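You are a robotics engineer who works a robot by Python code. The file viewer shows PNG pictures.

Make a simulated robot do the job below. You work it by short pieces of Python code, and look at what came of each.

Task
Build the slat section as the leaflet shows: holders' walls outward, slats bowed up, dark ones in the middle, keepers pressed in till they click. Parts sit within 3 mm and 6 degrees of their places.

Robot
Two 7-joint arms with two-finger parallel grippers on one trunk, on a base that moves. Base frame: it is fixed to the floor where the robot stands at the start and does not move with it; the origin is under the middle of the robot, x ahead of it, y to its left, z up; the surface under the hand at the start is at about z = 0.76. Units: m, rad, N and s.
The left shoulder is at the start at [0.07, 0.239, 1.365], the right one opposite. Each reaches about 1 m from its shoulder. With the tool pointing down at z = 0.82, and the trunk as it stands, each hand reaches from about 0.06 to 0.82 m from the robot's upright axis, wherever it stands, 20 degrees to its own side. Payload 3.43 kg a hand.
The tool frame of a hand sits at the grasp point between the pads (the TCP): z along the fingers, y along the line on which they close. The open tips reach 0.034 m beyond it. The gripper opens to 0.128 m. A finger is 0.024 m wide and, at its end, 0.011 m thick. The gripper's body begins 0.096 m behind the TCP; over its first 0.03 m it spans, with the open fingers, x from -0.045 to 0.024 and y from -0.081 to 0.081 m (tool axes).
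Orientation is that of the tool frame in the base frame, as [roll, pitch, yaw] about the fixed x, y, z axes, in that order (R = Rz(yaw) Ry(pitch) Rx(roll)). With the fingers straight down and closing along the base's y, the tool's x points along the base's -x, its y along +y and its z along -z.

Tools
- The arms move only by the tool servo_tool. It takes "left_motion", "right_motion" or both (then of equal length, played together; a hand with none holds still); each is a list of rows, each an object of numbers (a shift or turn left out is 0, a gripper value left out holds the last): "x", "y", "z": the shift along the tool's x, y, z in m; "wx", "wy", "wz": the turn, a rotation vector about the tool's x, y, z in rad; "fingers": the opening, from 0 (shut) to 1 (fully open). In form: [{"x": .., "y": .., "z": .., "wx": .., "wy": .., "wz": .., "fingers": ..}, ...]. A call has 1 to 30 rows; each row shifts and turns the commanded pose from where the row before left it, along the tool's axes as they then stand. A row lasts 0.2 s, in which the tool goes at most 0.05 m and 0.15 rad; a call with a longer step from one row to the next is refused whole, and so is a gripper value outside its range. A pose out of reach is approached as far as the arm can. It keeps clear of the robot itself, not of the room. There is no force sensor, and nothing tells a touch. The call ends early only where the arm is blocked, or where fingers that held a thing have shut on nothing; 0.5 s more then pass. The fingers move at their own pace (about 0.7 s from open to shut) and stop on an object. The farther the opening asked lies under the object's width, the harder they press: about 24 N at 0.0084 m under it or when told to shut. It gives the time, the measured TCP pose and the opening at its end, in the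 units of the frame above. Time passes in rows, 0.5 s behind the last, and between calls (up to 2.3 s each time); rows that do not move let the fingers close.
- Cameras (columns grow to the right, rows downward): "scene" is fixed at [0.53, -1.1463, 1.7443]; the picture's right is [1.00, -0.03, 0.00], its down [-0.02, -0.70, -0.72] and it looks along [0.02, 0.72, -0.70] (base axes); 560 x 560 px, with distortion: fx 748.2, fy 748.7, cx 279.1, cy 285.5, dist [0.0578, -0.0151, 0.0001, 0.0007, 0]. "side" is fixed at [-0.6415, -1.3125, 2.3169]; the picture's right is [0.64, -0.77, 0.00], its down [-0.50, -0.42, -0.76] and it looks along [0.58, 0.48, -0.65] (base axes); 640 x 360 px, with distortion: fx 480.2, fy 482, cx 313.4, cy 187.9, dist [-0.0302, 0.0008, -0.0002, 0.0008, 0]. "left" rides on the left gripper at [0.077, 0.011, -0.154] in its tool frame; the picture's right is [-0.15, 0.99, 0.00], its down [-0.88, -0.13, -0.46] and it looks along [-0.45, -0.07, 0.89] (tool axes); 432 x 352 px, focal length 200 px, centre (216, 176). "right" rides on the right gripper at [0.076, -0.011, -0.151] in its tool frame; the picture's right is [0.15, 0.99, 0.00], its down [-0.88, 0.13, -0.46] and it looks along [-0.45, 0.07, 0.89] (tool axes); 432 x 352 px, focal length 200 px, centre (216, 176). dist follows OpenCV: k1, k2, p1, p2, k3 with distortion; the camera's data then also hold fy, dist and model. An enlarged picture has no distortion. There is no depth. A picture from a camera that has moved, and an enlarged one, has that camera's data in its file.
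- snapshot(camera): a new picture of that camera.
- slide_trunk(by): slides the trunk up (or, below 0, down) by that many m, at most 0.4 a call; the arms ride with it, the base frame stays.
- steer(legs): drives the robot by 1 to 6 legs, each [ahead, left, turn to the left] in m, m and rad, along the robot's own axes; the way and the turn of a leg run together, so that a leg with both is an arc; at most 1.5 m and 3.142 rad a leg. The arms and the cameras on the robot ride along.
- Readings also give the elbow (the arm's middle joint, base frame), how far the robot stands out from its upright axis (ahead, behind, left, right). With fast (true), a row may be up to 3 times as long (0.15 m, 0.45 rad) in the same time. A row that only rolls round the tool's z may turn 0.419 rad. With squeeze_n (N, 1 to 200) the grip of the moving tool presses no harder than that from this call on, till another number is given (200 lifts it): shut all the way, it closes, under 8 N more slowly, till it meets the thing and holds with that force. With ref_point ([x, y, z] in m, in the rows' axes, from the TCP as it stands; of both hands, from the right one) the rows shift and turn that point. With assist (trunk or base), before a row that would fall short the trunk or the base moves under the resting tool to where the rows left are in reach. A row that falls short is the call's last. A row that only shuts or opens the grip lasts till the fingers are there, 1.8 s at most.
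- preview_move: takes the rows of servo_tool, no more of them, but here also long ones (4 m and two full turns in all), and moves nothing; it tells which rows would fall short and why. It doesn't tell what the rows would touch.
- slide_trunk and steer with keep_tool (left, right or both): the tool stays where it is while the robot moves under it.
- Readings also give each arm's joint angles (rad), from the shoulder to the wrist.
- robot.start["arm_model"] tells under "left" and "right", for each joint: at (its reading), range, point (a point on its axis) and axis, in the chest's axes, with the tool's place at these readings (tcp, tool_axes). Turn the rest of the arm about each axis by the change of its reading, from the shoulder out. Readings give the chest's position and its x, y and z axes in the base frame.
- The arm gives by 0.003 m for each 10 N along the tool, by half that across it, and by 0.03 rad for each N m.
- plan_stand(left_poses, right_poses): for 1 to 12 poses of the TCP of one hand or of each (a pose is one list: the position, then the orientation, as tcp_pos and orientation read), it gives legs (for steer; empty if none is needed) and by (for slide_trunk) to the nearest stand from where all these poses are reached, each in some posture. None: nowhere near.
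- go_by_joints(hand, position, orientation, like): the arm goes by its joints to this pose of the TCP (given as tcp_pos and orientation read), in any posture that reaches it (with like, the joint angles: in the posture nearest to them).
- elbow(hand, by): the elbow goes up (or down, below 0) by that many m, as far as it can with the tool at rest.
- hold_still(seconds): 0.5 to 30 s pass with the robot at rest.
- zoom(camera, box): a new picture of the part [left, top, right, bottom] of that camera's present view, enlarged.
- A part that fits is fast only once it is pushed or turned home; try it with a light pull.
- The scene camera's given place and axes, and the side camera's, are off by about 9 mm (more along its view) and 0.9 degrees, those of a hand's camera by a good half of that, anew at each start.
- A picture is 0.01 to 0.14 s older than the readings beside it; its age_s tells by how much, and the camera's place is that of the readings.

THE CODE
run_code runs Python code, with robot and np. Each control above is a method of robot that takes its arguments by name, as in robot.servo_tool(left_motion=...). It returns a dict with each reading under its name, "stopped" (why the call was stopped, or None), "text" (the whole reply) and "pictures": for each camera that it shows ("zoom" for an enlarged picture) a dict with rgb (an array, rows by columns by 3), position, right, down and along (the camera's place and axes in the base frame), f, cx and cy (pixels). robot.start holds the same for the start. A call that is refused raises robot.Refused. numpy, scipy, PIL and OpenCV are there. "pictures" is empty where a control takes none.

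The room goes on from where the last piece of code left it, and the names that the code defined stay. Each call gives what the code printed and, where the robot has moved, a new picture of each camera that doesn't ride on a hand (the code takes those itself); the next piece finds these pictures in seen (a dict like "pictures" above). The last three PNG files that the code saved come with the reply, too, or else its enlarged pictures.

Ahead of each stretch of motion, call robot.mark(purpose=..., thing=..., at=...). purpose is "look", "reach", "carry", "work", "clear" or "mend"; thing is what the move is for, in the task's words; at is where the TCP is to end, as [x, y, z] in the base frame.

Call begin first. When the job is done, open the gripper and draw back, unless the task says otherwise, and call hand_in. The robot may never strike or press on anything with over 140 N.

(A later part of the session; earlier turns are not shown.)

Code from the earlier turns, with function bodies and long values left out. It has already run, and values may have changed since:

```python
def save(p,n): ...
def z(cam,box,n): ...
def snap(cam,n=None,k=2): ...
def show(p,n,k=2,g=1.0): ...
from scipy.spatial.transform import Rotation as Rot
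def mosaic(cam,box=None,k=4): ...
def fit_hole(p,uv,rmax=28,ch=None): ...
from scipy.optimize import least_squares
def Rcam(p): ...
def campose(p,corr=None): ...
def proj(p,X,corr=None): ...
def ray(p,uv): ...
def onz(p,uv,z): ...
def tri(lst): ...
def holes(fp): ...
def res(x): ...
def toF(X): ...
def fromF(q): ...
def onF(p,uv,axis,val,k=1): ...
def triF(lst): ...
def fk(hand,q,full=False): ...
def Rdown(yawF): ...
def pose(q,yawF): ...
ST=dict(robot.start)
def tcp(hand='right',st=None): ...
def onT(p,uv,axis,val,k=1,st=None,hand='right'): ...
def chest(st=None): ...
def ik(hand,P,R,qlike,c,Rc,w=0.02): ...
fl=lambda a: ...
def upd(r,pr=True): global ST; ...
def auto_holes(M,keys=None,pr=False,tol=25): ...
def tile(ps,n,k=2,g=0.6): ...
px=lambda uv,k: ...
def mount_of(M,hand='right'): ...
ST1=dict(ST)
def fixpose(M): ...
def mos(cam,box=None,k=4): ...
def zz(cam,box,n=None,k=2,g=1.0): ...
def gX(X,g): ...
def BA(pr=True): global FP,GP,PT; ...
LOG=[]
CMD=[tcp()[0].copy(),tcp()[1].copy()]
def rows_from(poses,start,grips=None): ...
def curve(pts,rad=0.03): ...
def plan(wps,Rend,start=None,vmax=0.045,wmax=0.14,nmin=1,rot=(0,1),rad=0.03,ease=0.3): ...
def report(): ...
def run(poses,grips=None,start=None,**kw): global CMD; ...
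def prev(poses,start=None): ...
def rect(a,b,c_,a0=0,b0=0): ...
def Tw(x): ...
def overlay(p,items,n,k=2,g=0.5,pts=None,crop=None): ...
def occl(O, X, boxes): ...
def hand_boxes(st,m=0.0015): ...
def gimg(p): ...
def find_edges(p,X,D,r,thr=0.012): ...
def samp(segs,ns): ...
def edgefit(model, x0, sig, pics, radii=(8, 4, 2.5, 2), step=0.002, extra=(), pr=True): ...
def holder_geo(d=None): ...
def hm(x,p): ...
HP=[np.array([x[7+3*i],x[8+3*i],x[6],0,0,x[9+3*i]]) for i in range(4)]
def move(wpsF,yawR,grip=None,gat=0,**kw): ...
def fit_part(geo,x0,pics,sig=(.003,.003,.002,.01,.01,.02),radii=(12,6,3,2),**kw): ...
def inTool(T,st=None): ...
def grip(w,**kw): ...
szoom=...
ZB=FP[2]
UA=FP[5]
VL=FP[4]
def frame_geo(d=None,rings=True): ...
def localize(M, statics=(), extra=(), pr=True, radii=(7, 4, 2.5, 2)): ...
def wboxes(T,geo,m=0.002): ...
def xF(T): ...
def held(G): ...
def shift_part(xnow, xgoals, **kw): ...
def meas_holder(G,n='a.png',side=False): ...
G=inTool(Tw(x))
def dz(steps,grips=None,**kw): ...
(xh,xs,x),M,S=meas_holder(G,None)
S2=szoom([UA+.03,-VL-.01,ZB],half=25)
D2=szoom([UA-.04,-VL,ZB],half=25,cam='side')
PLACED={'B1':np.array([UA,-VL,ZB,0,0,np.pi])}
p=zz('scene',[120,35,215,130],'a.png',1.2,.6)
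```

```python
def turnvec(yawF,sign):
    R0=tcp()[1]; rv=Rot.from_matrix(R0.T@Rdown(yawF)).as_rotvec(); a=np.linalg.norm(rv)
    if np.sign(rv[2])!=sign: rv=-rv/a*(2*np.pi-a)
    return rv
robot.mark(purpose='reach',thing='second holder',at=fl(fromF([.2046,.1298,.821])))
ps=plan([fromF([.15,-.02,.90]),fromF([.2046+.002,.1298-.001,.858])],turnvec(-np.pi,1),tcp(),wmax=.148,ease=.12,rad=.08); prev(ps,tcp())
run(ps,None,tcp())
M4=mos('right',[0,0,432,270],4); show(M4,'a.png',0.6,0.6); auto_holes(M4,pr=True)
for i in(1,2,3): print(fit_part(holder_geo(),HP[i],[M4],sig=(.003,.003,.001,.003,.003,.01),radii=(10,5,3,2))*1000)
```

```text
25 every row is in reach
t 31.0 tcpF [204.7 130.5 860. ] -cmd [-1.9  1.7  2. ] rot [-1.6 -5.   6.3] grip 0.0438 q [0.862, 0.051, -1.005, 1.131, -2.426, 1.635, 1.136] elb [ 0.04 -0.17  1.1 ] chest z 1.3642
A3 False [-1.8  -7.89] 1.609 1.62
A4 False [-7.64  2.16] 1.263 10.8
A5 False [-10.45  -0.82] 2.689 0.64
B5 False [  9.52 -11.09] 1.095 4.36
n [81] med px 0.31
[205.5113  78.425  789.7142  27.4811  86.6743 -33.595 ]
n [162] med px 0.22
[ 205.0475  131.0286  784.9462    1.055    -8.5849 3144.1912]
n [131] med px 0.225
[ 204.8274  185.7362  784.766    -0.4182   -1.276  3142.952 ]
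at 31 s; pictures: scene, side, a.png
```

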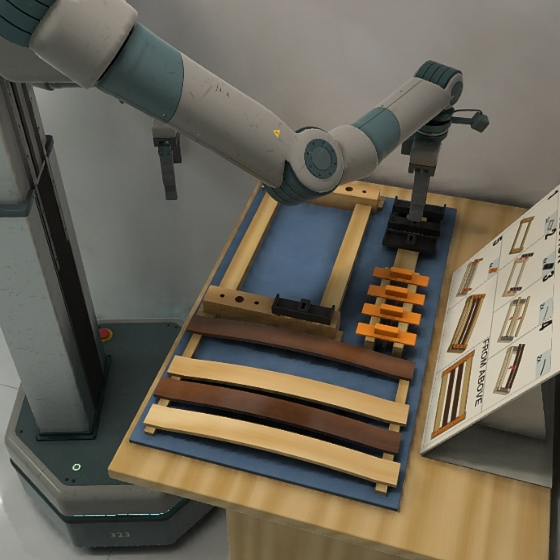

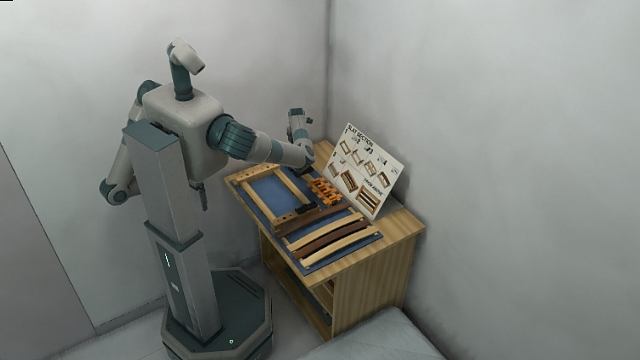

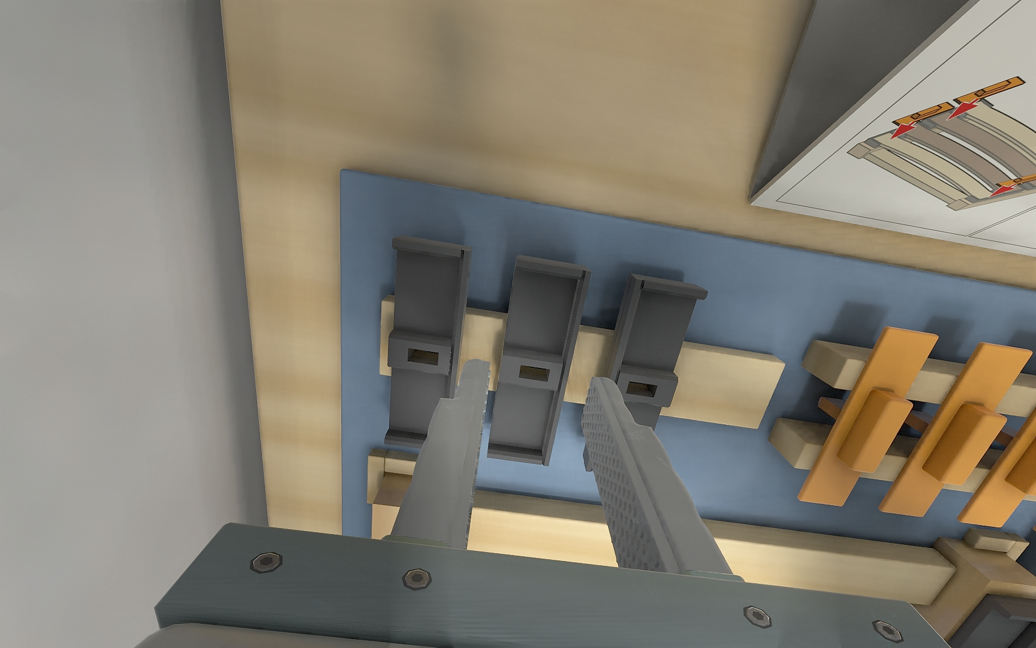

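```python
move([[.2050,.1311,.8218]],-np.pi,vmax=.018); grip(0)
def inhand_holder(x0):
    Z=mos('right',[170,70,300,225],5); x=fit_part(holder_geo(),x0,[Z],sig=(.002,.002,.001,.004,.005,.008),radii=(7,4,3,2)); G=inTool(Tw(x)); print((x*1000).round(1),(G[0]*1000).round(2)); return G
G=inhand_holder(np.array([.205,toF(tcp()[0])[1],.7848,0,0,np.pi]))
if 0.031<ST['right_grip_width']<0.036:
    robot.mark(purpose='carry',thing='second holder, onto the left beam',at=fl(fromF([-UA,VL,ZB+.038])))
    P,R=tcp(); up=[(P+[0,0,d],R) for d in(.008,.026,.046)]
    ps=up+plan([fromF([.195,.127,.897]),fromF([.06,.115,.897]),fromF([-UA+.01,VL-.01,.888]),fromF([-UA,VL,.867])],turnvec(0,-1),up[-1],wmax=.148,ease=.1,rad=.04)
    prev(ps,tcp()); print('max cam v',max(toF(p_+R_@[.105,-.02,-.16])[1] for p_,R_ in ps))
    run(ps,None,tcp())
    (xh,xs,x),M,S=meas_holder(G)
```

```text
t 33.0 tcpF [205.9 129.2 820.4] -cmd [ 0.9 -1.9 -1.4] rot [ 1.6  5.  -3.7] grip 0.0438 q [0.84, 0.031, -1.021, 1.03, -2.436, 1.545, 1.103] elb [ 0.03 -0.16  1.09] chest z 1.3642
t 33.5 tcpF [205.5 128.8 820.2] -cmd [ 0.5 -2.3 -1.6] rot [-0.4  7.  -3.7] grip 0.0334 q [0.84, 0.031, -1.021, 1.03, -2.436, 1.545, 1.103] elb [ 0.03 -0.16  1.09] chest z 1.3642
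n [92] med px 0.205
[ 205.   128.8  783.7   -2.8   -6.7 3143. ] [-0.27 -0.02 36.53]
27 every row is in reach
max cam v 0.22550555881101378
t 39.3 tcpF [-57.1 185.8 867.2] -cmd [0.8 1.  0.2] rot [-0.6 -4.   0.7] grip 0.0334 q [1.035, -0.014, -1.703, 1.646, -2.119, 1.504, -1.122] elb [ 0.06 -0.13  1.14] chest z 1.365
loc n 111 dtool F [-1.23 -0.32  0.01  0.19 -0.13 -0.45] med 0.0
[92] [-57.84 185.29 831.27   6.17 -11.75   1.22] [ 0.88 -0.44 35.93]
[84] [-57.03 183.98 831.03   2.35  -0.03   3.11] [ 0.08 -1.75 36.17]
[81, 79] [-57.59 185.46 829.88   3.26   3.69   5.79] [ 0.64 -0.27 37.32]
at 39 s; pictures: scene, side, a.png
```

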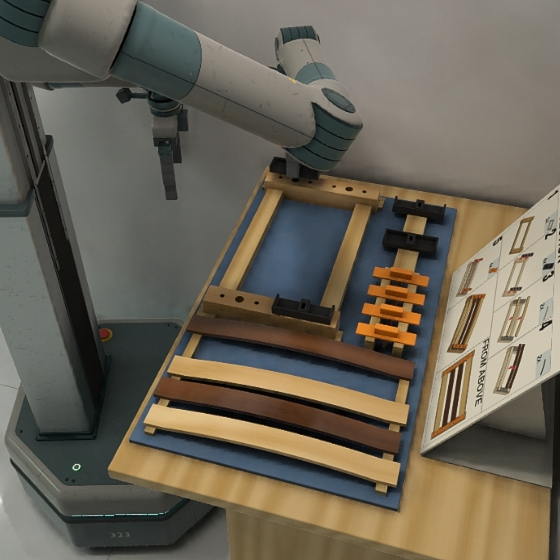

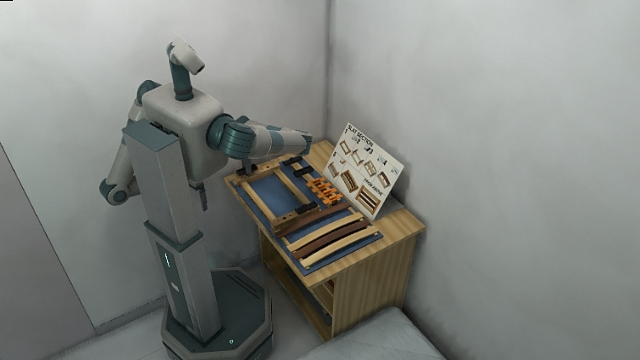

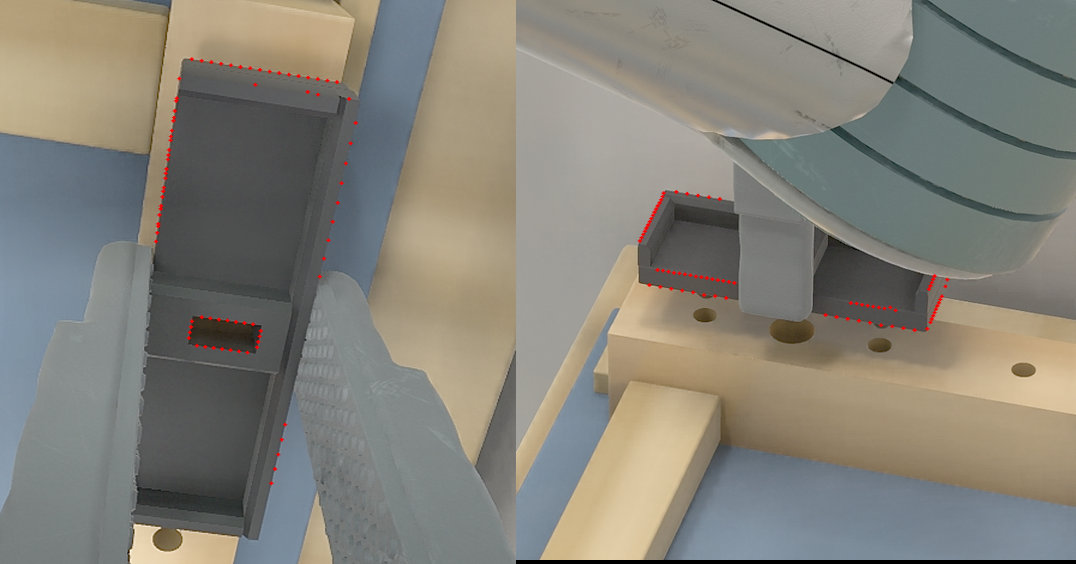

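```python
x=np.array([-.0577,.1853,.8302,0.003,0,0.003]); G=inTool(Tw(x))
shift_part(x,[[-UA,VL,ZB+.0145,0,0,0]],nmin=3)
(xh,xs,x),M,S=meas_holder(G)
```

```text
t 40.2 tcpF [-59.  185.9 860.1] -cmd [-1.7  0.6 -0.5] rot [ 3. -0.  1.] grip 0.0334 q [1.028, -0.014, -1.709, 1.637, -2.126, 1.496, -1.126] elb [ 0.06 -0.13  1.14] chest z 1.365
loc n 106 dtool F [ 0.44 -1.11  0.59 -0.2  -0.56  0.65] med 0.01
[83] [-61.   184.69 824.59   9.79   4.25   2.57] [ 2.11 -1.17 35.5 ]
[83] [-57.68 184.38 823.84   2.28   0.49  -0.27] [-1.2  -1.47 36.26]
[74, 59] [-59.83 184.78 823.62   4.93   3.07   4.45] [ 0.95 -1.08 36.47]
at 40 s; pictures: scene, side, a.png
```

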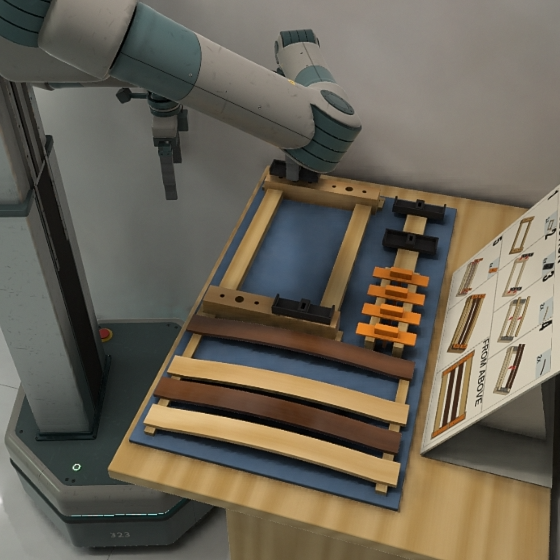

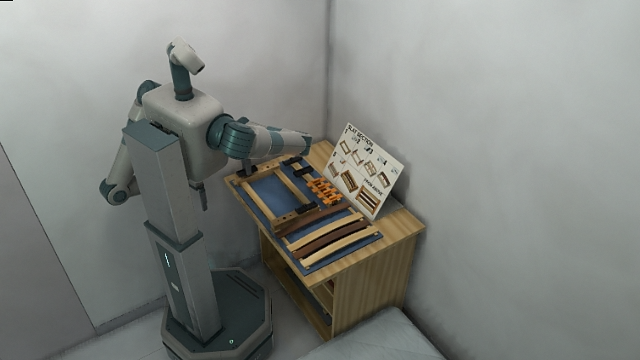

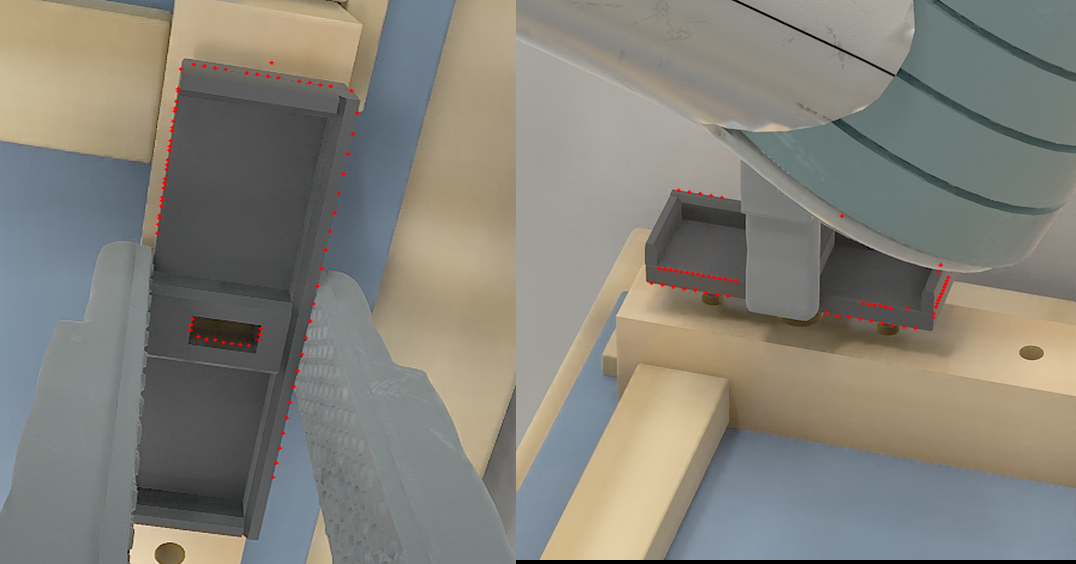

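```python
def tool_of(M):
    P,R=tcp('right',M['st']); a=M.get('dtool',np.zeros(6)); return P+a[:3],Rot.from_rotvec(a[3:]).as_matrix()@R
def G_of(M,x):
    P,R=tool_of(M); T=Tw(x); return (T[0]-P)@R,R.T@T[1]
def x_of(M,G):
    P,R=tool_of(M); return xF((P+R@G[0],R@G[1]))
def statics(): return [Tw(v)+holder_geo() for k,v in PLACED.items()]
def meas_holder(G,n='a.png'):
    M=mos('right',[60,0,400,230],4); localize(M,statics(),extra=wboxes(held(G),holder_geo())); x0=x_of(M,G); print('by grip',(x0*1000).round(2))
    S=szoom(x0[:3]); out=[]
    for pics in([M],[S],[M,S]):
        x=fit_part(holder_geo(),x0,pics,sig=(.001,.001,.001,.005,.02,.01),radii=(4,3,2),pr=False); print([len(p['_pts']) for p in pics],(x*1000).round(2),(G_of(M,x)[0]*1000).round(2)); out.append(x)
    if n: tile([overlay(M,[],None,1.2,pts=M['_pts'],crop=[470,400,900,870]),overlay(S,[],None,1,pts=S['_pts'])],n,.8,1)
    return out,M,S
G=(np.array([-.0003,0,.0365]),G[1])
(xh,xs,x),M,S=meas_holder(G)
```

```text
loc n 107 dtool F [ 0.44 -1.11  0.57 -0.21 -0.61  0.65] med 0.0
by grip [-58.12 184.74 824.17   2.79  -0.61   1.65]
[100] [-58.1  184.65 824.55   6.86  -7.19   1.48] [-0.33 -0.09 36.12]
[86] [-57.51 183.9  824.16   2.44   0.55   0.3 ] [-0.91 -0.85 36.51]
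[93, 83] [-57.9  184.76 823.48   2.57   3.48   4.09] [-0.52  0.02 37.19]
at 40 s; pictures: a.png
```

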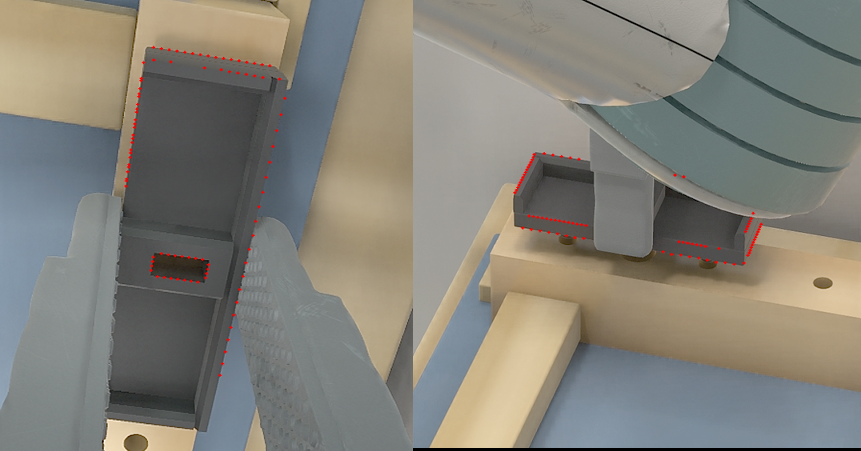

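```python
def seat(name,xg,h):
    z0=tcp()[0][2]
    dz([-.002,-.004,-(h-.003-.006)])
    if tcp()[0][2]-CMD[0][2]>.0025: print('resists'); return False
    robot.mark(purpose='work',thing=name+', press home on the beam',at=fl(fromF([xg[0],xg[1],z0-h])))
    dz([-.004,-.004,-.002]); return True
seat('second holder',[-UA,VL],.0146)
(xh,xs,x),M,S=meas_holder(G)
```

```text
t 41.3 tcpF [-57.3 185.9 848.6] -cmd [1.8 0.  0.1] rot [0. 0. 0.] grip 0.0334 q [1.014, -0.014, -1.721, 1.614, -2.14, 1.475, -1.136] elb [ 0.05 -0.13  1.14] chest z 1.365
t 42.1 tcpF [-57.3 185.7 846. ] -cmd [-0.  -0.2  7.4] rot [ 0.  1. -0.] grip 0.0334 q [1.012, -0.017, -1.724, 1.602, -2.14, 1.471, -1.141] elb [ 0.05 -0.13  1.14] chest z 1.3647
loc n 101 dtool F [-0.91 -1.05  0.28 -0.23 -0.48  0.63] med 0.22
by grip [-57.78 184.61 809.78   2.77   0.51   1.63]
[100] [-57.84 184.6  809.94   8.95   5.38   3.45] [-0.25 -0.01 36.34]
[90] [-57.2  183.73 809.89   2.07  -2.09  -0.46] [-0.89 -0.89 36.4 ]
[100, 88] [-57.57 184.62 809.22   3.52   1.79   3.99] [-0.5   0.01 37.06]
at 42 s; pictures: scene, side, a.png
```

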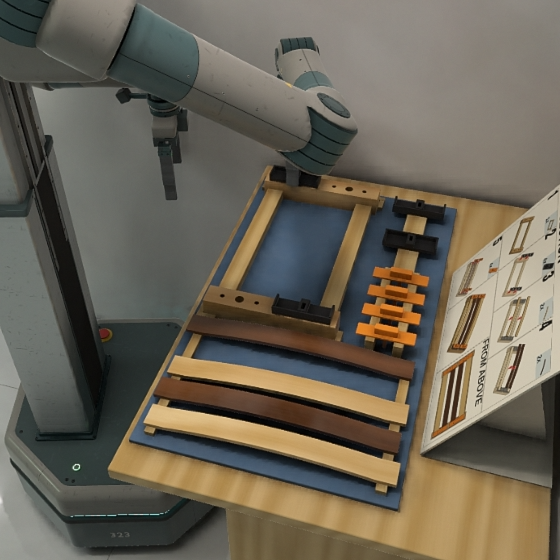

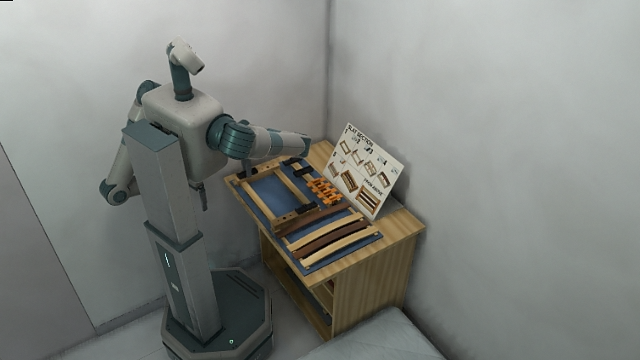

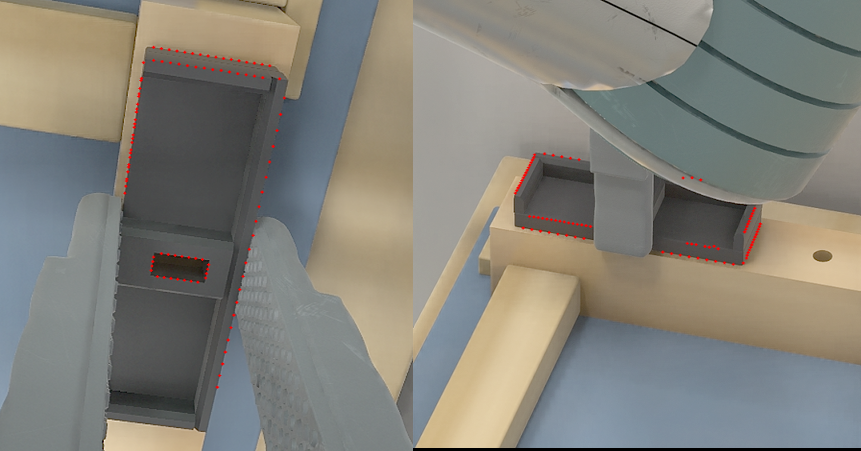

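```python
PLACED['A0']=np.array([-UA,VL,ZB,0,0,0])
robot.mark(purpose='clear',thing='second holder',at=fl(fromF([-UA,VL,.88])))
dz([.007]); grip(.044); dz([.008,.014,.012])
def cumcmd(P,R):
    out=[]
    for rows,st,_ in LOG:
        for r in rows:
            P=P+R@np.array([r['x'],r['y'],r['z']]); R=R@Rot.from_rotvec([r['wx'],r['wy'],r['wz']]).as_matrix()
        out.append((P,R))
    return out
Pa,Ra=tcp('right',ST1)
def cres(y):
    cc=cumcmd(Pa+y[:3],Rot.from_rotvec(y[3:]).as_matrix()@Ra)
    return np.array([np.r_[toF(tcp('right',l[1])[0])-toF(c_[0]),0.2*Rot.from_matrix(tcp('right',l[1])[1]@c_[1].T).as_rotvec()] for l,c_ in zip(LOG,cc)])*1000
s=least_squares(lambda y:cres(y).ravel(),np.zeros(6),loss='cauchy',x_scale=.001); print(s.x*1000); print((cres(s.x)*[1,1,1,5,5,5]).round(1))
```

```text
t 42.7 tcpF [-57.3 185.7 846.1] -cmd [ 0.   0.  -6.9] rot [-2.  0. -0.] grip 0.0334 q [1.014, -0.016, -1.724, 1.609, -2.14, 1.471, -1.138] elb [ 0.05 -0.13  1.13] chest z 1.3651
t 43.2 tcpF [-59.2 185.5 845.1] -cmd [-1.9 -0.2 -7.9] rot [-2.  0. -0.] grip 0.0435 q [1.012, -0.016, -1.726, 1.607, -2.14, 1.471, -1.138] elb [ 0.05 -0.13  1.13] chest z 1.3653
t 44.3 tcpF [-57.6 183.5 879.9] -cmd [ 1.7 -2.   0.8] rot [0. 0. 0.] grip 0.0435 q [1.056, -0.01, -1.696, 1.674, -2.098, 1.52, -1.105] elb [ 0.07 -0.13  1.15] chest z 1.3654
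[-1.0155  2.4235  2.1069 -1.0619 -0.4652  0.655 ]
[[-0.2 -0.5 -2.5 -2.7  0.6  6.8]
 [-0.1 -1.  -1.1 -6.7  2.9  4.3]
 [-1.7 -0.2 -0.5  5.1  1.3 -1.1]
 [-0.5  0.4  0.2  0.7 -6.  -3.2]
 [ 0.2 -0.  -0.  -0.1  4.8 -3.1]
 [-0.3  0.3  4.2 -2.8 -0.7 -1.1]
 [-0.3  0.3  1.7 -2.8 -0.7 -1.1]
 [-0.3 -0.4 -0.3 -0.3  0.7 -1.1]
 [ 0.3  1.4  8.9 -2.2  1.3 -1.1]
 [ 0.3  1.4  0.5  0.9  1.3 -1.2]
 [ 0.4 -0.3 -1.4  1.6  0.1 -1.2]
 [-1.1  1.3  1.  -1.4 -4.3  5.1]
 [-0.  -0.6 -0.4  1.6  0.   1.4]
 [ 0.4 -0.4  0.2 -1.5 -1.1  2.1]
 [-1.2  0.2 -0.2  1.4 -2.   3.1]
 [ 0.5  0.3 -0.1  1.4 -2.   3.1]
 [ 0.5  0.1  7.3  1.7 -1.   3.1]
 [ 0.5  0.   0.4 -0.2 -0.4  3. ]
 [ 0.2 -2.1  0.2 -0.2 -0.4  3. ]]
at 44 s; pictures: scene, side
```

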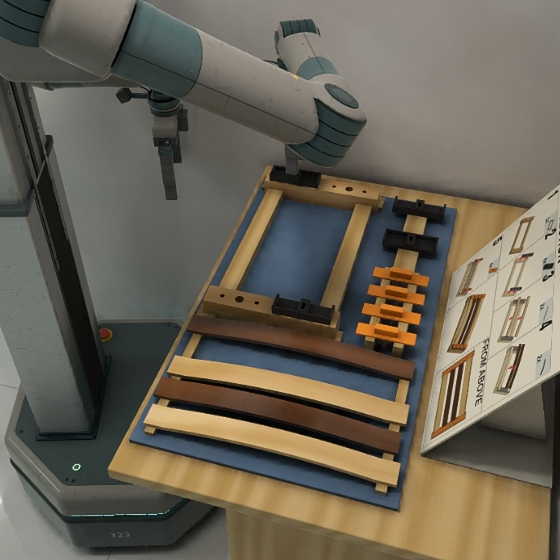

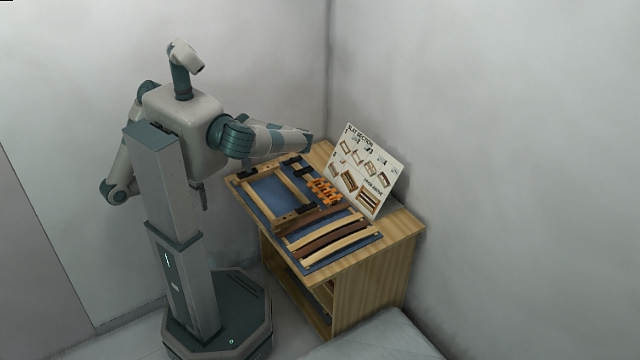

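```python
CMD=list(cumcmd(Pa+s.x[:3],Rot.from_rotvec(s.x[3:]).as_matrix()@Ra)[-1])
def move(wpsF,yawR,grip=None,gat=0,dry=False,**kw):
    sk={k:kw.pop(k) for k in('squeeze_n',) if k in kw}
    R=Rdown(yawR) if np.isscalar(yawR) else yawR
    ps=plan([fromF(w) for w in wpsF],R,CMD,**kw)
    if dry: prev(ps); return ps
    g=None
    if grip is not None: g=[None]*len(ps); g[min(gat,len(ps)-1)]=grip
    return run(ps,g,**sk)
def dz(steps,grips=None,**kw):
    P,R=CMD; return run([(P+np.array([0,0,d]),R) for d in np.cumsum(steps)],grips,**kw)
def shift_part(xnow,xgoals,**kw):
    P,R=CMD; Tn=Tw(xnow); wps=[]
    for xg in xgoals:
        Tg=Tw(xg); dR=Tg[1]@Tn[1].T; wps.append(toF(Tg[0]+dR@(P-Tn[0])))
    return move(wps,dR@R,**kw)
robot.mark(purpose='reach',thing='third holder',at=fl(fromF([.2046,.075,.821])))
move([[.17,.088,.878],[.2046,.075,.853]],0,rad=.05)
M5=mos('right',[60,0,400,230],4); show(M5,'a.png',0.5,0.6)
x=fit_part(holder_geo(),HP[1],[M5],sig=(.003,.003,.001,.003,.003,.01),radii=(10,5,3,2)); print(x*1000,'rel',(x[:3]-toF(tcp()[0]))*1000)
```

```text
t 46.8 tcpF [204.8  73.4 853.5] -cmd [ 0.2 -1.6  0.5] rot [-1.6  1.  -0.3] grip 0.0435 q [1.143, 0.265, -1.621, 1.288, -1.934, 1.309, -1.754] elb [ 0.11 -0.24  1.19] chest z 1.3652
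n [18] med px 0.065
[208.1268  76.9606 783.5095  -0.24     0.1251   1.8118] rel [  3.3351   3.5219 -69.9905]
at 47 s; pictures: scene, side, a.png
```

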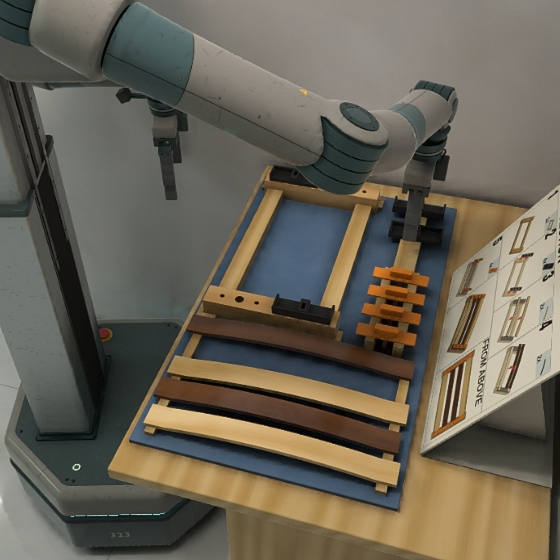

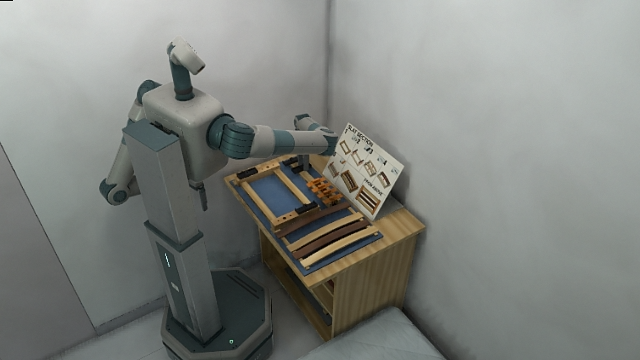

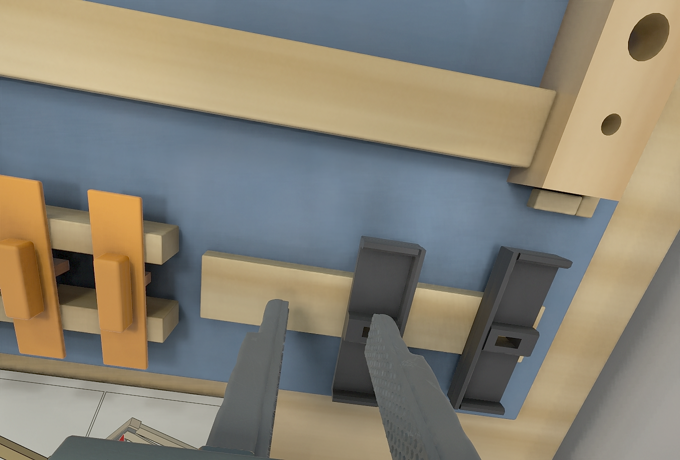

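```python
M5=mos('right',[60,0,400,230],4)
items=[(Tw(HP[i]),holder_geo()[0],(0,255,0)) for i in (1,3)]+[(Tw([0,0,ZB,0,0,0]),frame_geo()[0],(255,0,0))]
overlay(M5,items,'a.png',0.7,.6)
S5=szoom([.2046,.12,.79],half=55); overlay(S5,items,'b.png',1.5,.6);
```

```text
at 47 s; pictures: a.png, b.png
```

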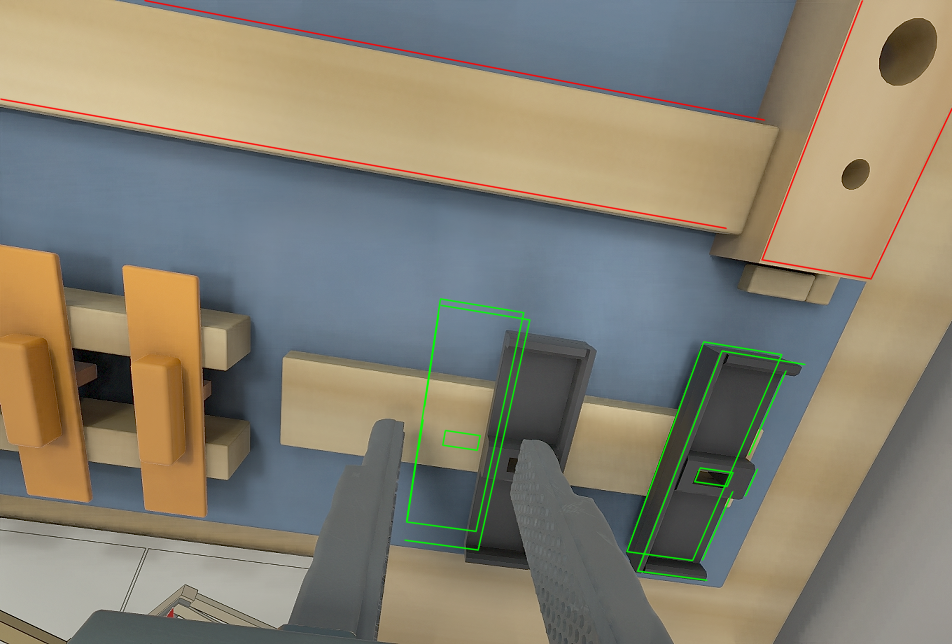

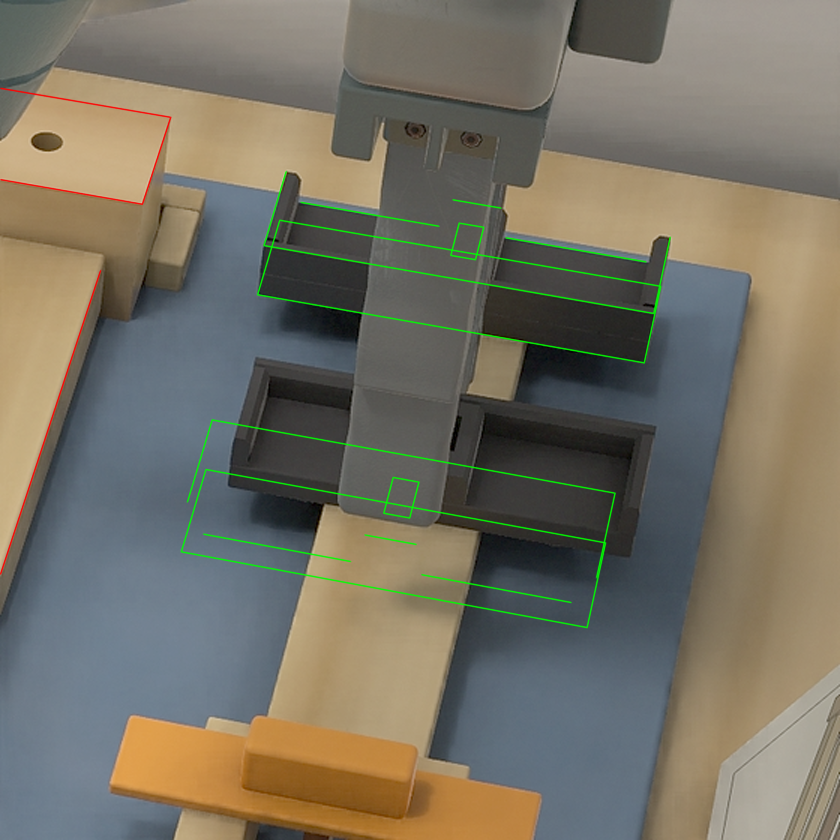

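```python
localize(M5,[Tw(HP[3])+holder_geo()])
a=onF(S5,(228,486),2,.7835,1.5); b=onF(S5,(631,556),2,.7835,1.5); yw=np.arctan2(*(b-a)[1::-1]); m=(a+b)/2+.017*np.array([-np.sin(yw),np.cos(yw),0]); print(a,b,yw)
x=fit_part(holder_geo(),np.r_[m,0,0,yw],[M5,S5],sig=(.003,.003,.001,.005,.005,.02),radii=(6,4,3,2)); print(x*1000); HP[1]=x.copy()
print('tool',toF(tool_of(M5)[0])*1000)
print(fit_part(holder_geo(),PLACED['A0'],[szoom(PLACED['A0'][:3])],sig=(.002,.002,.0003,.005,.005,.02),radii=(5,3,2))*1000)
overlay(M5,[],'a.png',1,pts=M5['_pts'],crop=[500,400,1200,880]);
```

```text
loc n 307 dtool F [-1.43  0.52  0.16  0.69 -1.85 -1.14] med 0.12
[0.1598 0.087  0.7835] [0.2634 0.0884 0.7835] 0.01403139505733161
n [125, 109] med px 0.19
[211.1367 104.2318 783.3909   1.0155   0.0349   7.9312]
tool [203.3598  73.9553 853.6635]
n [120] med px 0.01
[-57.5934 184.8169 809.0671   1.001    0.8507   2.9982]
at 47 s; pictures: a.png
```

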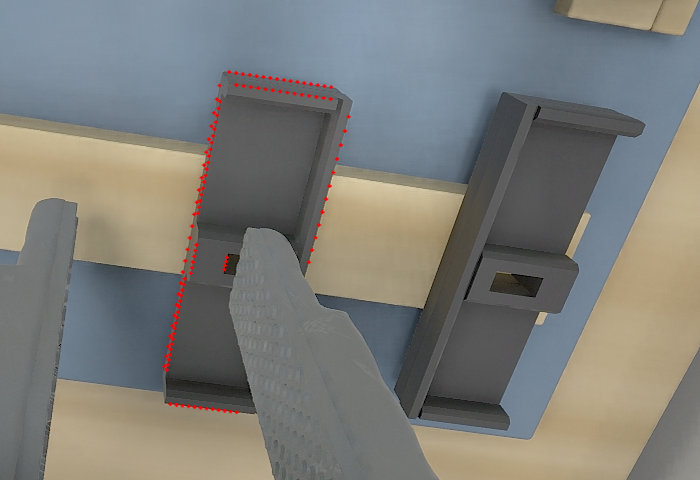

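```python
robot.mark(purpose='reach',thing='third holder',at=fl(fromF([.2111,.1042,.821])))
move([[.2118,.1047,.851],[.2118,.1047,.8205]],0.008,vmax=.018,rad=.005)
M6=mos('right',[60,0,400,230],4); localize(M6,[Tw(HP[3])+holder_geo()])
x=fit_part(holder_geo(),HP[1],[M6],sig=(.002,.002,.0005,.003,.003,.005),radii=(5,3,2)); G=G_of(M6,x); print(x*1000,G[0]*1000)
if len(M6['_pts'])>100 and np.abs(G[0][:2]).max()<.002:
    grip(0)
    if 0.031<ST['right_grip_width']<0.036:
        G=(np.array([G[0][0],0,G[0][2]]),G[1])
        robot.mark(purpose='carry',thing='third holder, onto the left beam',at=fl(fromF([UA,VL,ZB+.037])))
        move([[.2118,.1047,.888],[UA+.015,VL-.008,.888],[UA,VL,ZB+.019+G[0][2]]],0,vmax=.04)
        (xh,xs,x),M,S=meas_holder(G)
else: show(M6,'a.png',.5,.6)
```

```text
t 48.1 tcpF [211.5 103.5 820.9] -cmd [-0.3 -1.2  0.4] rot [-3.6 -0.   1.7] grip 0.0435 q [1.11, 0.159, -1.63, 1.093, -1.93, 1.257, -1.84] elb [ 0.1  -0.19  1.17] chest z 1.3652
loc n 229 dtool F [-0.7  -0.47  0.31  1.01  0.41 -2.53] med 0.21
n [137] med px 0.22
[210.8341 104.1585 784.3474  11.9859   5.2658   9.8888] [-0.0436  1.1993 36.8616]
t 49.1 tcpF [212.5 104.  820.4] -cmd [ 0.7 -0.7 -0.1] rot [-5.6  2.   1.7] grip 0.0337 q [1.11, 0.155, -1.63, 1.087, -1.93, 1.257, -1.843] elb [ 0.1  -0.19  1.17] chest z 1.3652
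t 51.5 tcpF [ 58.8 184.8 864.1] -cmd [ 0.8  0.1 -0.8] rot [-4.6 -3.   6.7] grip 0.0337 q [1.108, 0.044, -1.658, 1.424, -2.021, 1.41, -1.405] elb [ 0.08 -0.15  1.17] chest z 1.3639
loc n 182 dtool F [-0.54 -0.91 -0.36  4.21  1.77  0.16] med 0.2
by grip [ 58.32 183.89 826.88  14.21   3.61   9.59]
[100] [ 57.97 183.97 827.16  12.19  11.55  10.6 ] [ 0.31  0.08 36.58]
[99] [ 57.92 183.67 827.13  -1.85  -4.25   3.67] [ 0.36 -0.22 36.61]
[98, 103] [ 58.07 183.76 827.18  -1.84  -2.59   6.65] [ 0.21 -0.14 36.56]
at 51 s; pictures: scene, side, a.png
```

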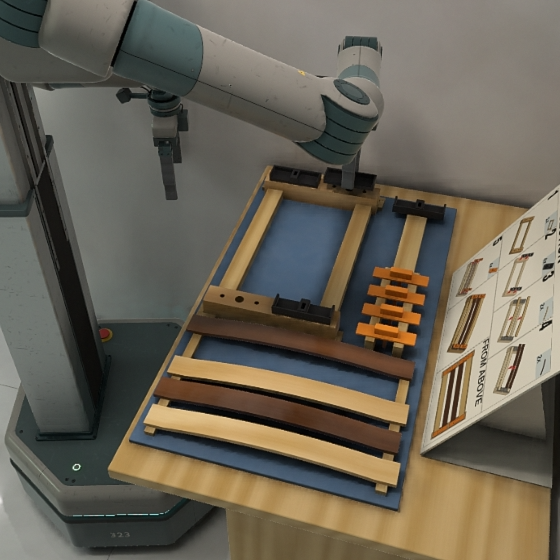

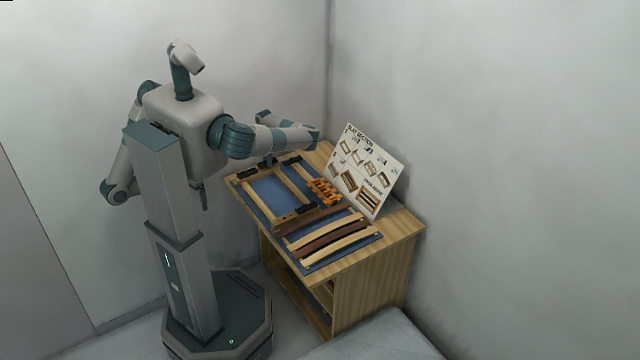

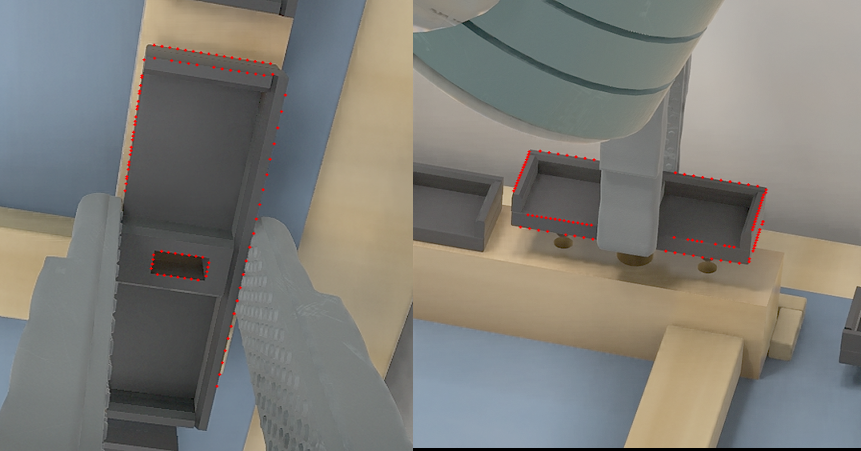

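```python
def seat2(name,x,xg):
    xg=np.array(xg,float); up=lambda h:xg+[0,0,h,0,0,0]
    shift_part(x,[up(.0155),up(.003)],nmin=6,rad=.002)
    if tcp()[0][2]-CMD[0][2]>.003: print('resists'); return False
    robot.mark(purpose='work',thing=name+', press home on the beam',at=fl(CMD[0]-[0,0,.003]))
    dz([-.004,-.004,-.002]); return True
seat2('third holder',np.array([.0579,.18385,.8272,0,0,.005]),[UA,VL,ZB,0,0,0])
(xh,xs,x),M,S=meas_holder(G)
```

```text
t 53.0 tcpF [ 59.1 184.9 848.8] -cmd [ 1.1 -0.7 -1. ] rot [-1.6 -1.   3.7] grip 0.0337 q [1.089, 0.035, -1.669, 1.391, -2.033, 1.388, -1.412] elb [ 0.08 -0.15  1.16] chest z 1.3639
t 53.8 tcpF [ 57.1 186.  846.7] -cmd [-0.8  0.4  6.9] rot [-1.6 -1.   3.7] grip 0.0337 q [1.084, 0.031, -1.67, 1.377, -2.033, 1.381, -1.421] elb [ 0.08 -0.14  1.16] chest z 1.3642
loc n 185 dtool F [ 0.21 -1.14  0.14  0.23 -0.33  0.6 ] med 0.28
by grip [ 57.44 184.79 809.98  13.24   3.43   2.03]
[98] [ 57.12 184.82 810.25  10.47  10.78   2.86] [ 0.28  0.03 36.59]
[104] [ 57.87 184.22 809.51   2.44  -1.5   -3.2 ] [-0.47 -0.57 37.33]
[100, 100] [ 57.58 184.88 809.01   2.18   4.06   4.37] [-0.18  0.09 37.83]
at 54 s; pictures: scene, side, a.png
```

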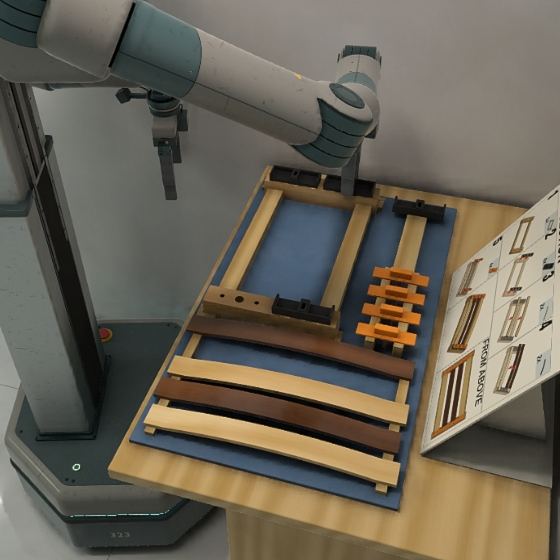

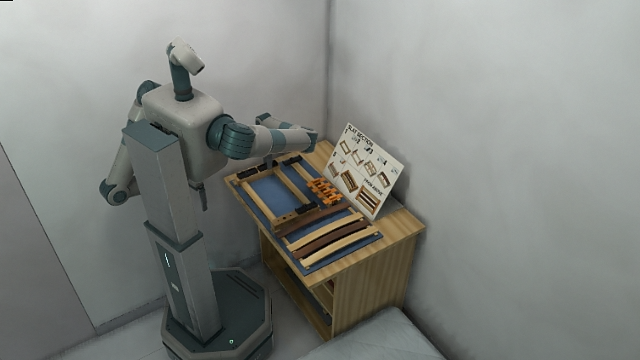

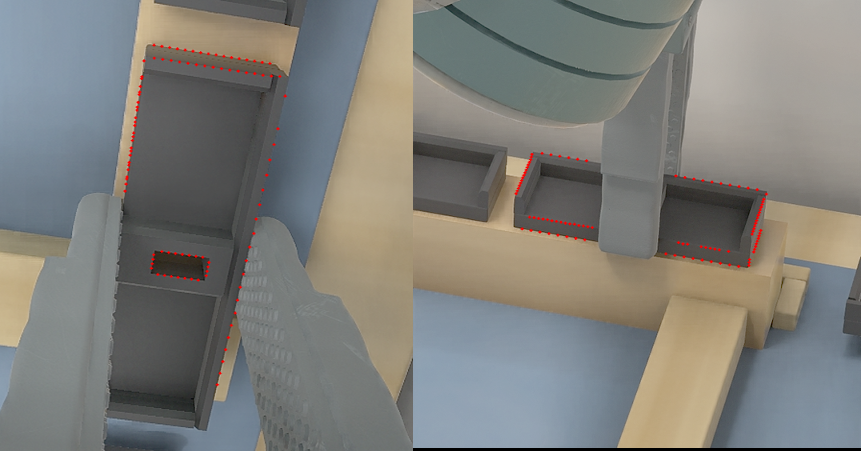

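```python
PLACED['A1']=np.array([UA,VL,ZB,0,0,0])
robot.mark(purpose='clear',thing='third holder',at=fl(fromF([UA,VL,.88])))
dz([.0065]); grip(.044); dz([.008,.014,.012])
move([[.19,.185,.878],[.205,.185,.853],[.205,.185,.8205]],0,dry=True)
robot.mark(purpose='reach',thing='fourth holder',at=fl(fromF([.2046,.1846,.821])))
move([[.19,.185,.878],[.205,.185,.853]],0,rad=.04)
M7=mos('right',[0,0,400,230],4); localize(M7,statics()); show(M7,'a.png',0.4,0.6)
x=fit_part(holder_geo(),HP[3],[M7],sig=(.003,.003,.0005,.003,.003,.01),radii=(8,5,3,2)); print(x*1000,G_of(M7,x)[0]*1000,toF(tool_of(M7)[0])*1000)
```

```text
t 54.4 tcpF [ 57.2 186.  846.8] -cmd [-0.7  0.4  0.5] rot [-3.6 -1.   3.7] grip 0.0337 q [1.087, 0.033, -1.672, 1.384, -2.035, 1.382, -1.414] elb [ 0.08 -0.14  1.16] chest z 1.3641
t 54.9 tcpF [ 57.3 185.5 846.7] -cmd [-0.7 -0.1  0.4] rot [-2.6  1.   1.7] grip 0.0436 q [1.086, 0.033, -1.672, 1.384, -2.033, 1.382, -1.415] elb [ 0.08 -0.14  1.16] chest z 1.3644
t 56.2 tcpF [ 58.6 185.3 880.4] -cmd [ 0.7 -0.3  0.1] rot [-2.6 -1.   1.7] grip 0.0436 q [1.129, 0.047, -1.651, 1.449, -2.002, 1.429, -1.382] elb [ 0.09 -0.15  1.18] chest z 1.3645
6 every row is in reach
t 57.7 tcpF [205.4 184.8 853.2] -cmd [ 0.4 -0.2  0.2] rot [-4.6  4.  -0.3] grip 0.0436 q [1.155, -0.031, -1.607, 0.888, -1.887, 1.3, -1.864] elb [ 0.08 -0.11  1.19] chest z 1.3645
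loc n 147 dtool F [-1.24 -0.5  -0.27  1.63 -6.77 -1.6 ] med 0.2
n [160] med px 0.24
[ 204.4551  184.9916  784.4617   10.2592    0.3957 3143.7784] [-0.1428  0.906  68.4645] [204.1212 184.2888 852.928 ]
at 58 s; pictures: scene, side, a.png
```

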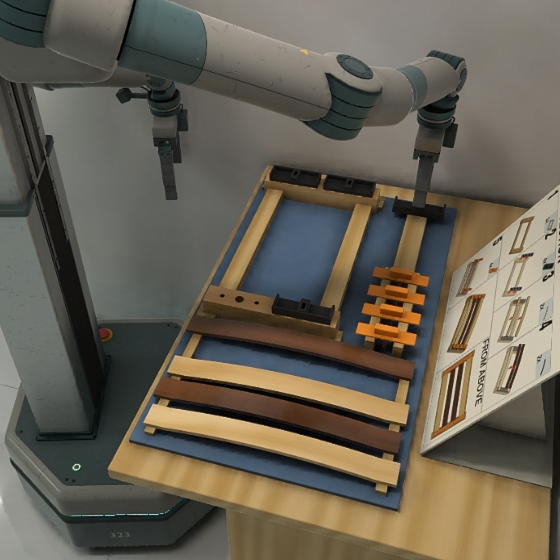

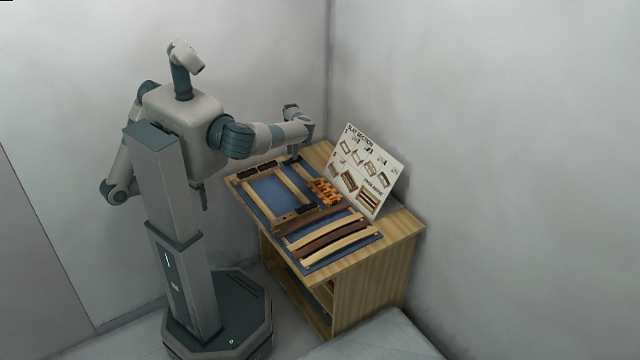

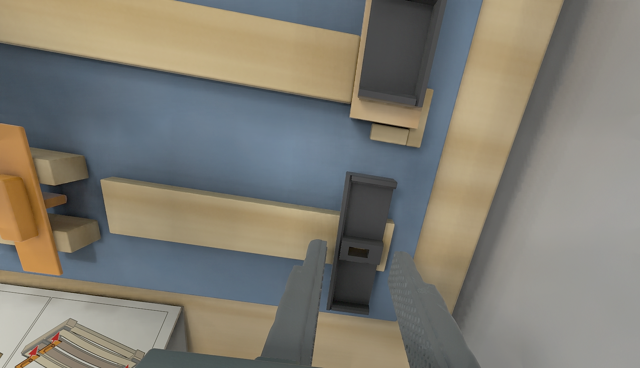

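```python
move([[.2053,.1855,.8208]],0,vmax=.018)
M6=mos('right',[60,0,400,230],4); localize(M6,statics())
x=fit_part(holder_geo(),HP[3],[M6],sig=(.002,.002,.0005,.001,.001,.005),radii=(5,3,2)); G=G_of(M6,x); print(x*1000,G[0]*1000)
if len(M6['_pts'])>100 and np.abs(G[0][:2]).max()<.002:
    grip(0)
    if 0.031<ST['right_grip_width']<0.036:
        G=(np.array([G[0][0],0,G[0][2]]),G[1])
        robot.mark(purpose='carry',thing='fourth holder, onto the right beam',at=fl(fromF([-UA,-VL,ZB+.037])))
        wp=[[.2053,.1855,.895],[-UA+.01,-VL+.015,.885],[-UA,-VL,ZB+.019+G[0][2]]]
        move(wp,0,dry=True); move(wp,0)
        (xh,xs,x),M,S=meas_holder(G)
else: show(M6,'a.png',.5,.6)
```

```text
t 58.6 tcpF [205.8 185.5 820.3] -cmd [ 0.5  0.  -0.5] rot [-4.6  2.  -1.3] grip 0.0436 q [1.115, -0.07, -1.62, 0.785, -1.895, 1.248, -1.915] elb [ 0.07 -0.1   1.17] chest z 1.3645
loc n 92 dtool F [-1.18 -0.41  0.54 -0.22 -0.36 -0.21] med 0.29
n [138] med px 0.25
[ 204.2817  184.852   783.0244    0.5666   11.2152 3143.9602] [ 0.2284 -0.1017 37.8172]
t 59.1 tcpF [205.8 185.9 820.1] -cmd [ 0.5  0.4 -0.7] rot [-4.6  1.  -0.3] grip 0.0334 q [1.115, -0.072, -1.62, 0.782, -1.894, 1.248, -1.918] elb [ 0.07 -0.1   1.18] chest z 1.3645
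17 every row is in reach
t 63.8 tcpF [ -57.5 -184.1  865.3] -cmd [ 0.5  0.6 -0.6] rot [-3.6  1.  -0.3] grip 0.0334 q [0.92, 0.874, -1.805, 2.384, -2.398, 1.419, -1.206] elb [ 0.04 -0.5   1.18] chest z 1.3644
loc n 120 dtool F [-0.25 -1.09  0.6   0.32 -0.75 -1.74] med 0.05
by grip [  -57.94  -185.34   828.08     2.11     9.83 -3139.74]
[109] [  -58.15  -185.56   828.67    -2.47     6.85 -3140.7 ] [ 0.44 -0.22 37.22]
[34] [  -57.93  -184.91   828.25    -8.07    12.57 -3144.75] [ 0.22  0.44 37.65]
[109, 39] [  -58.07  -185.44   828.19     2.96     9.94 -3140.39] [ 0.36 -0.1  37.71]
at 64 s; pictures: scene, side, a.png
```

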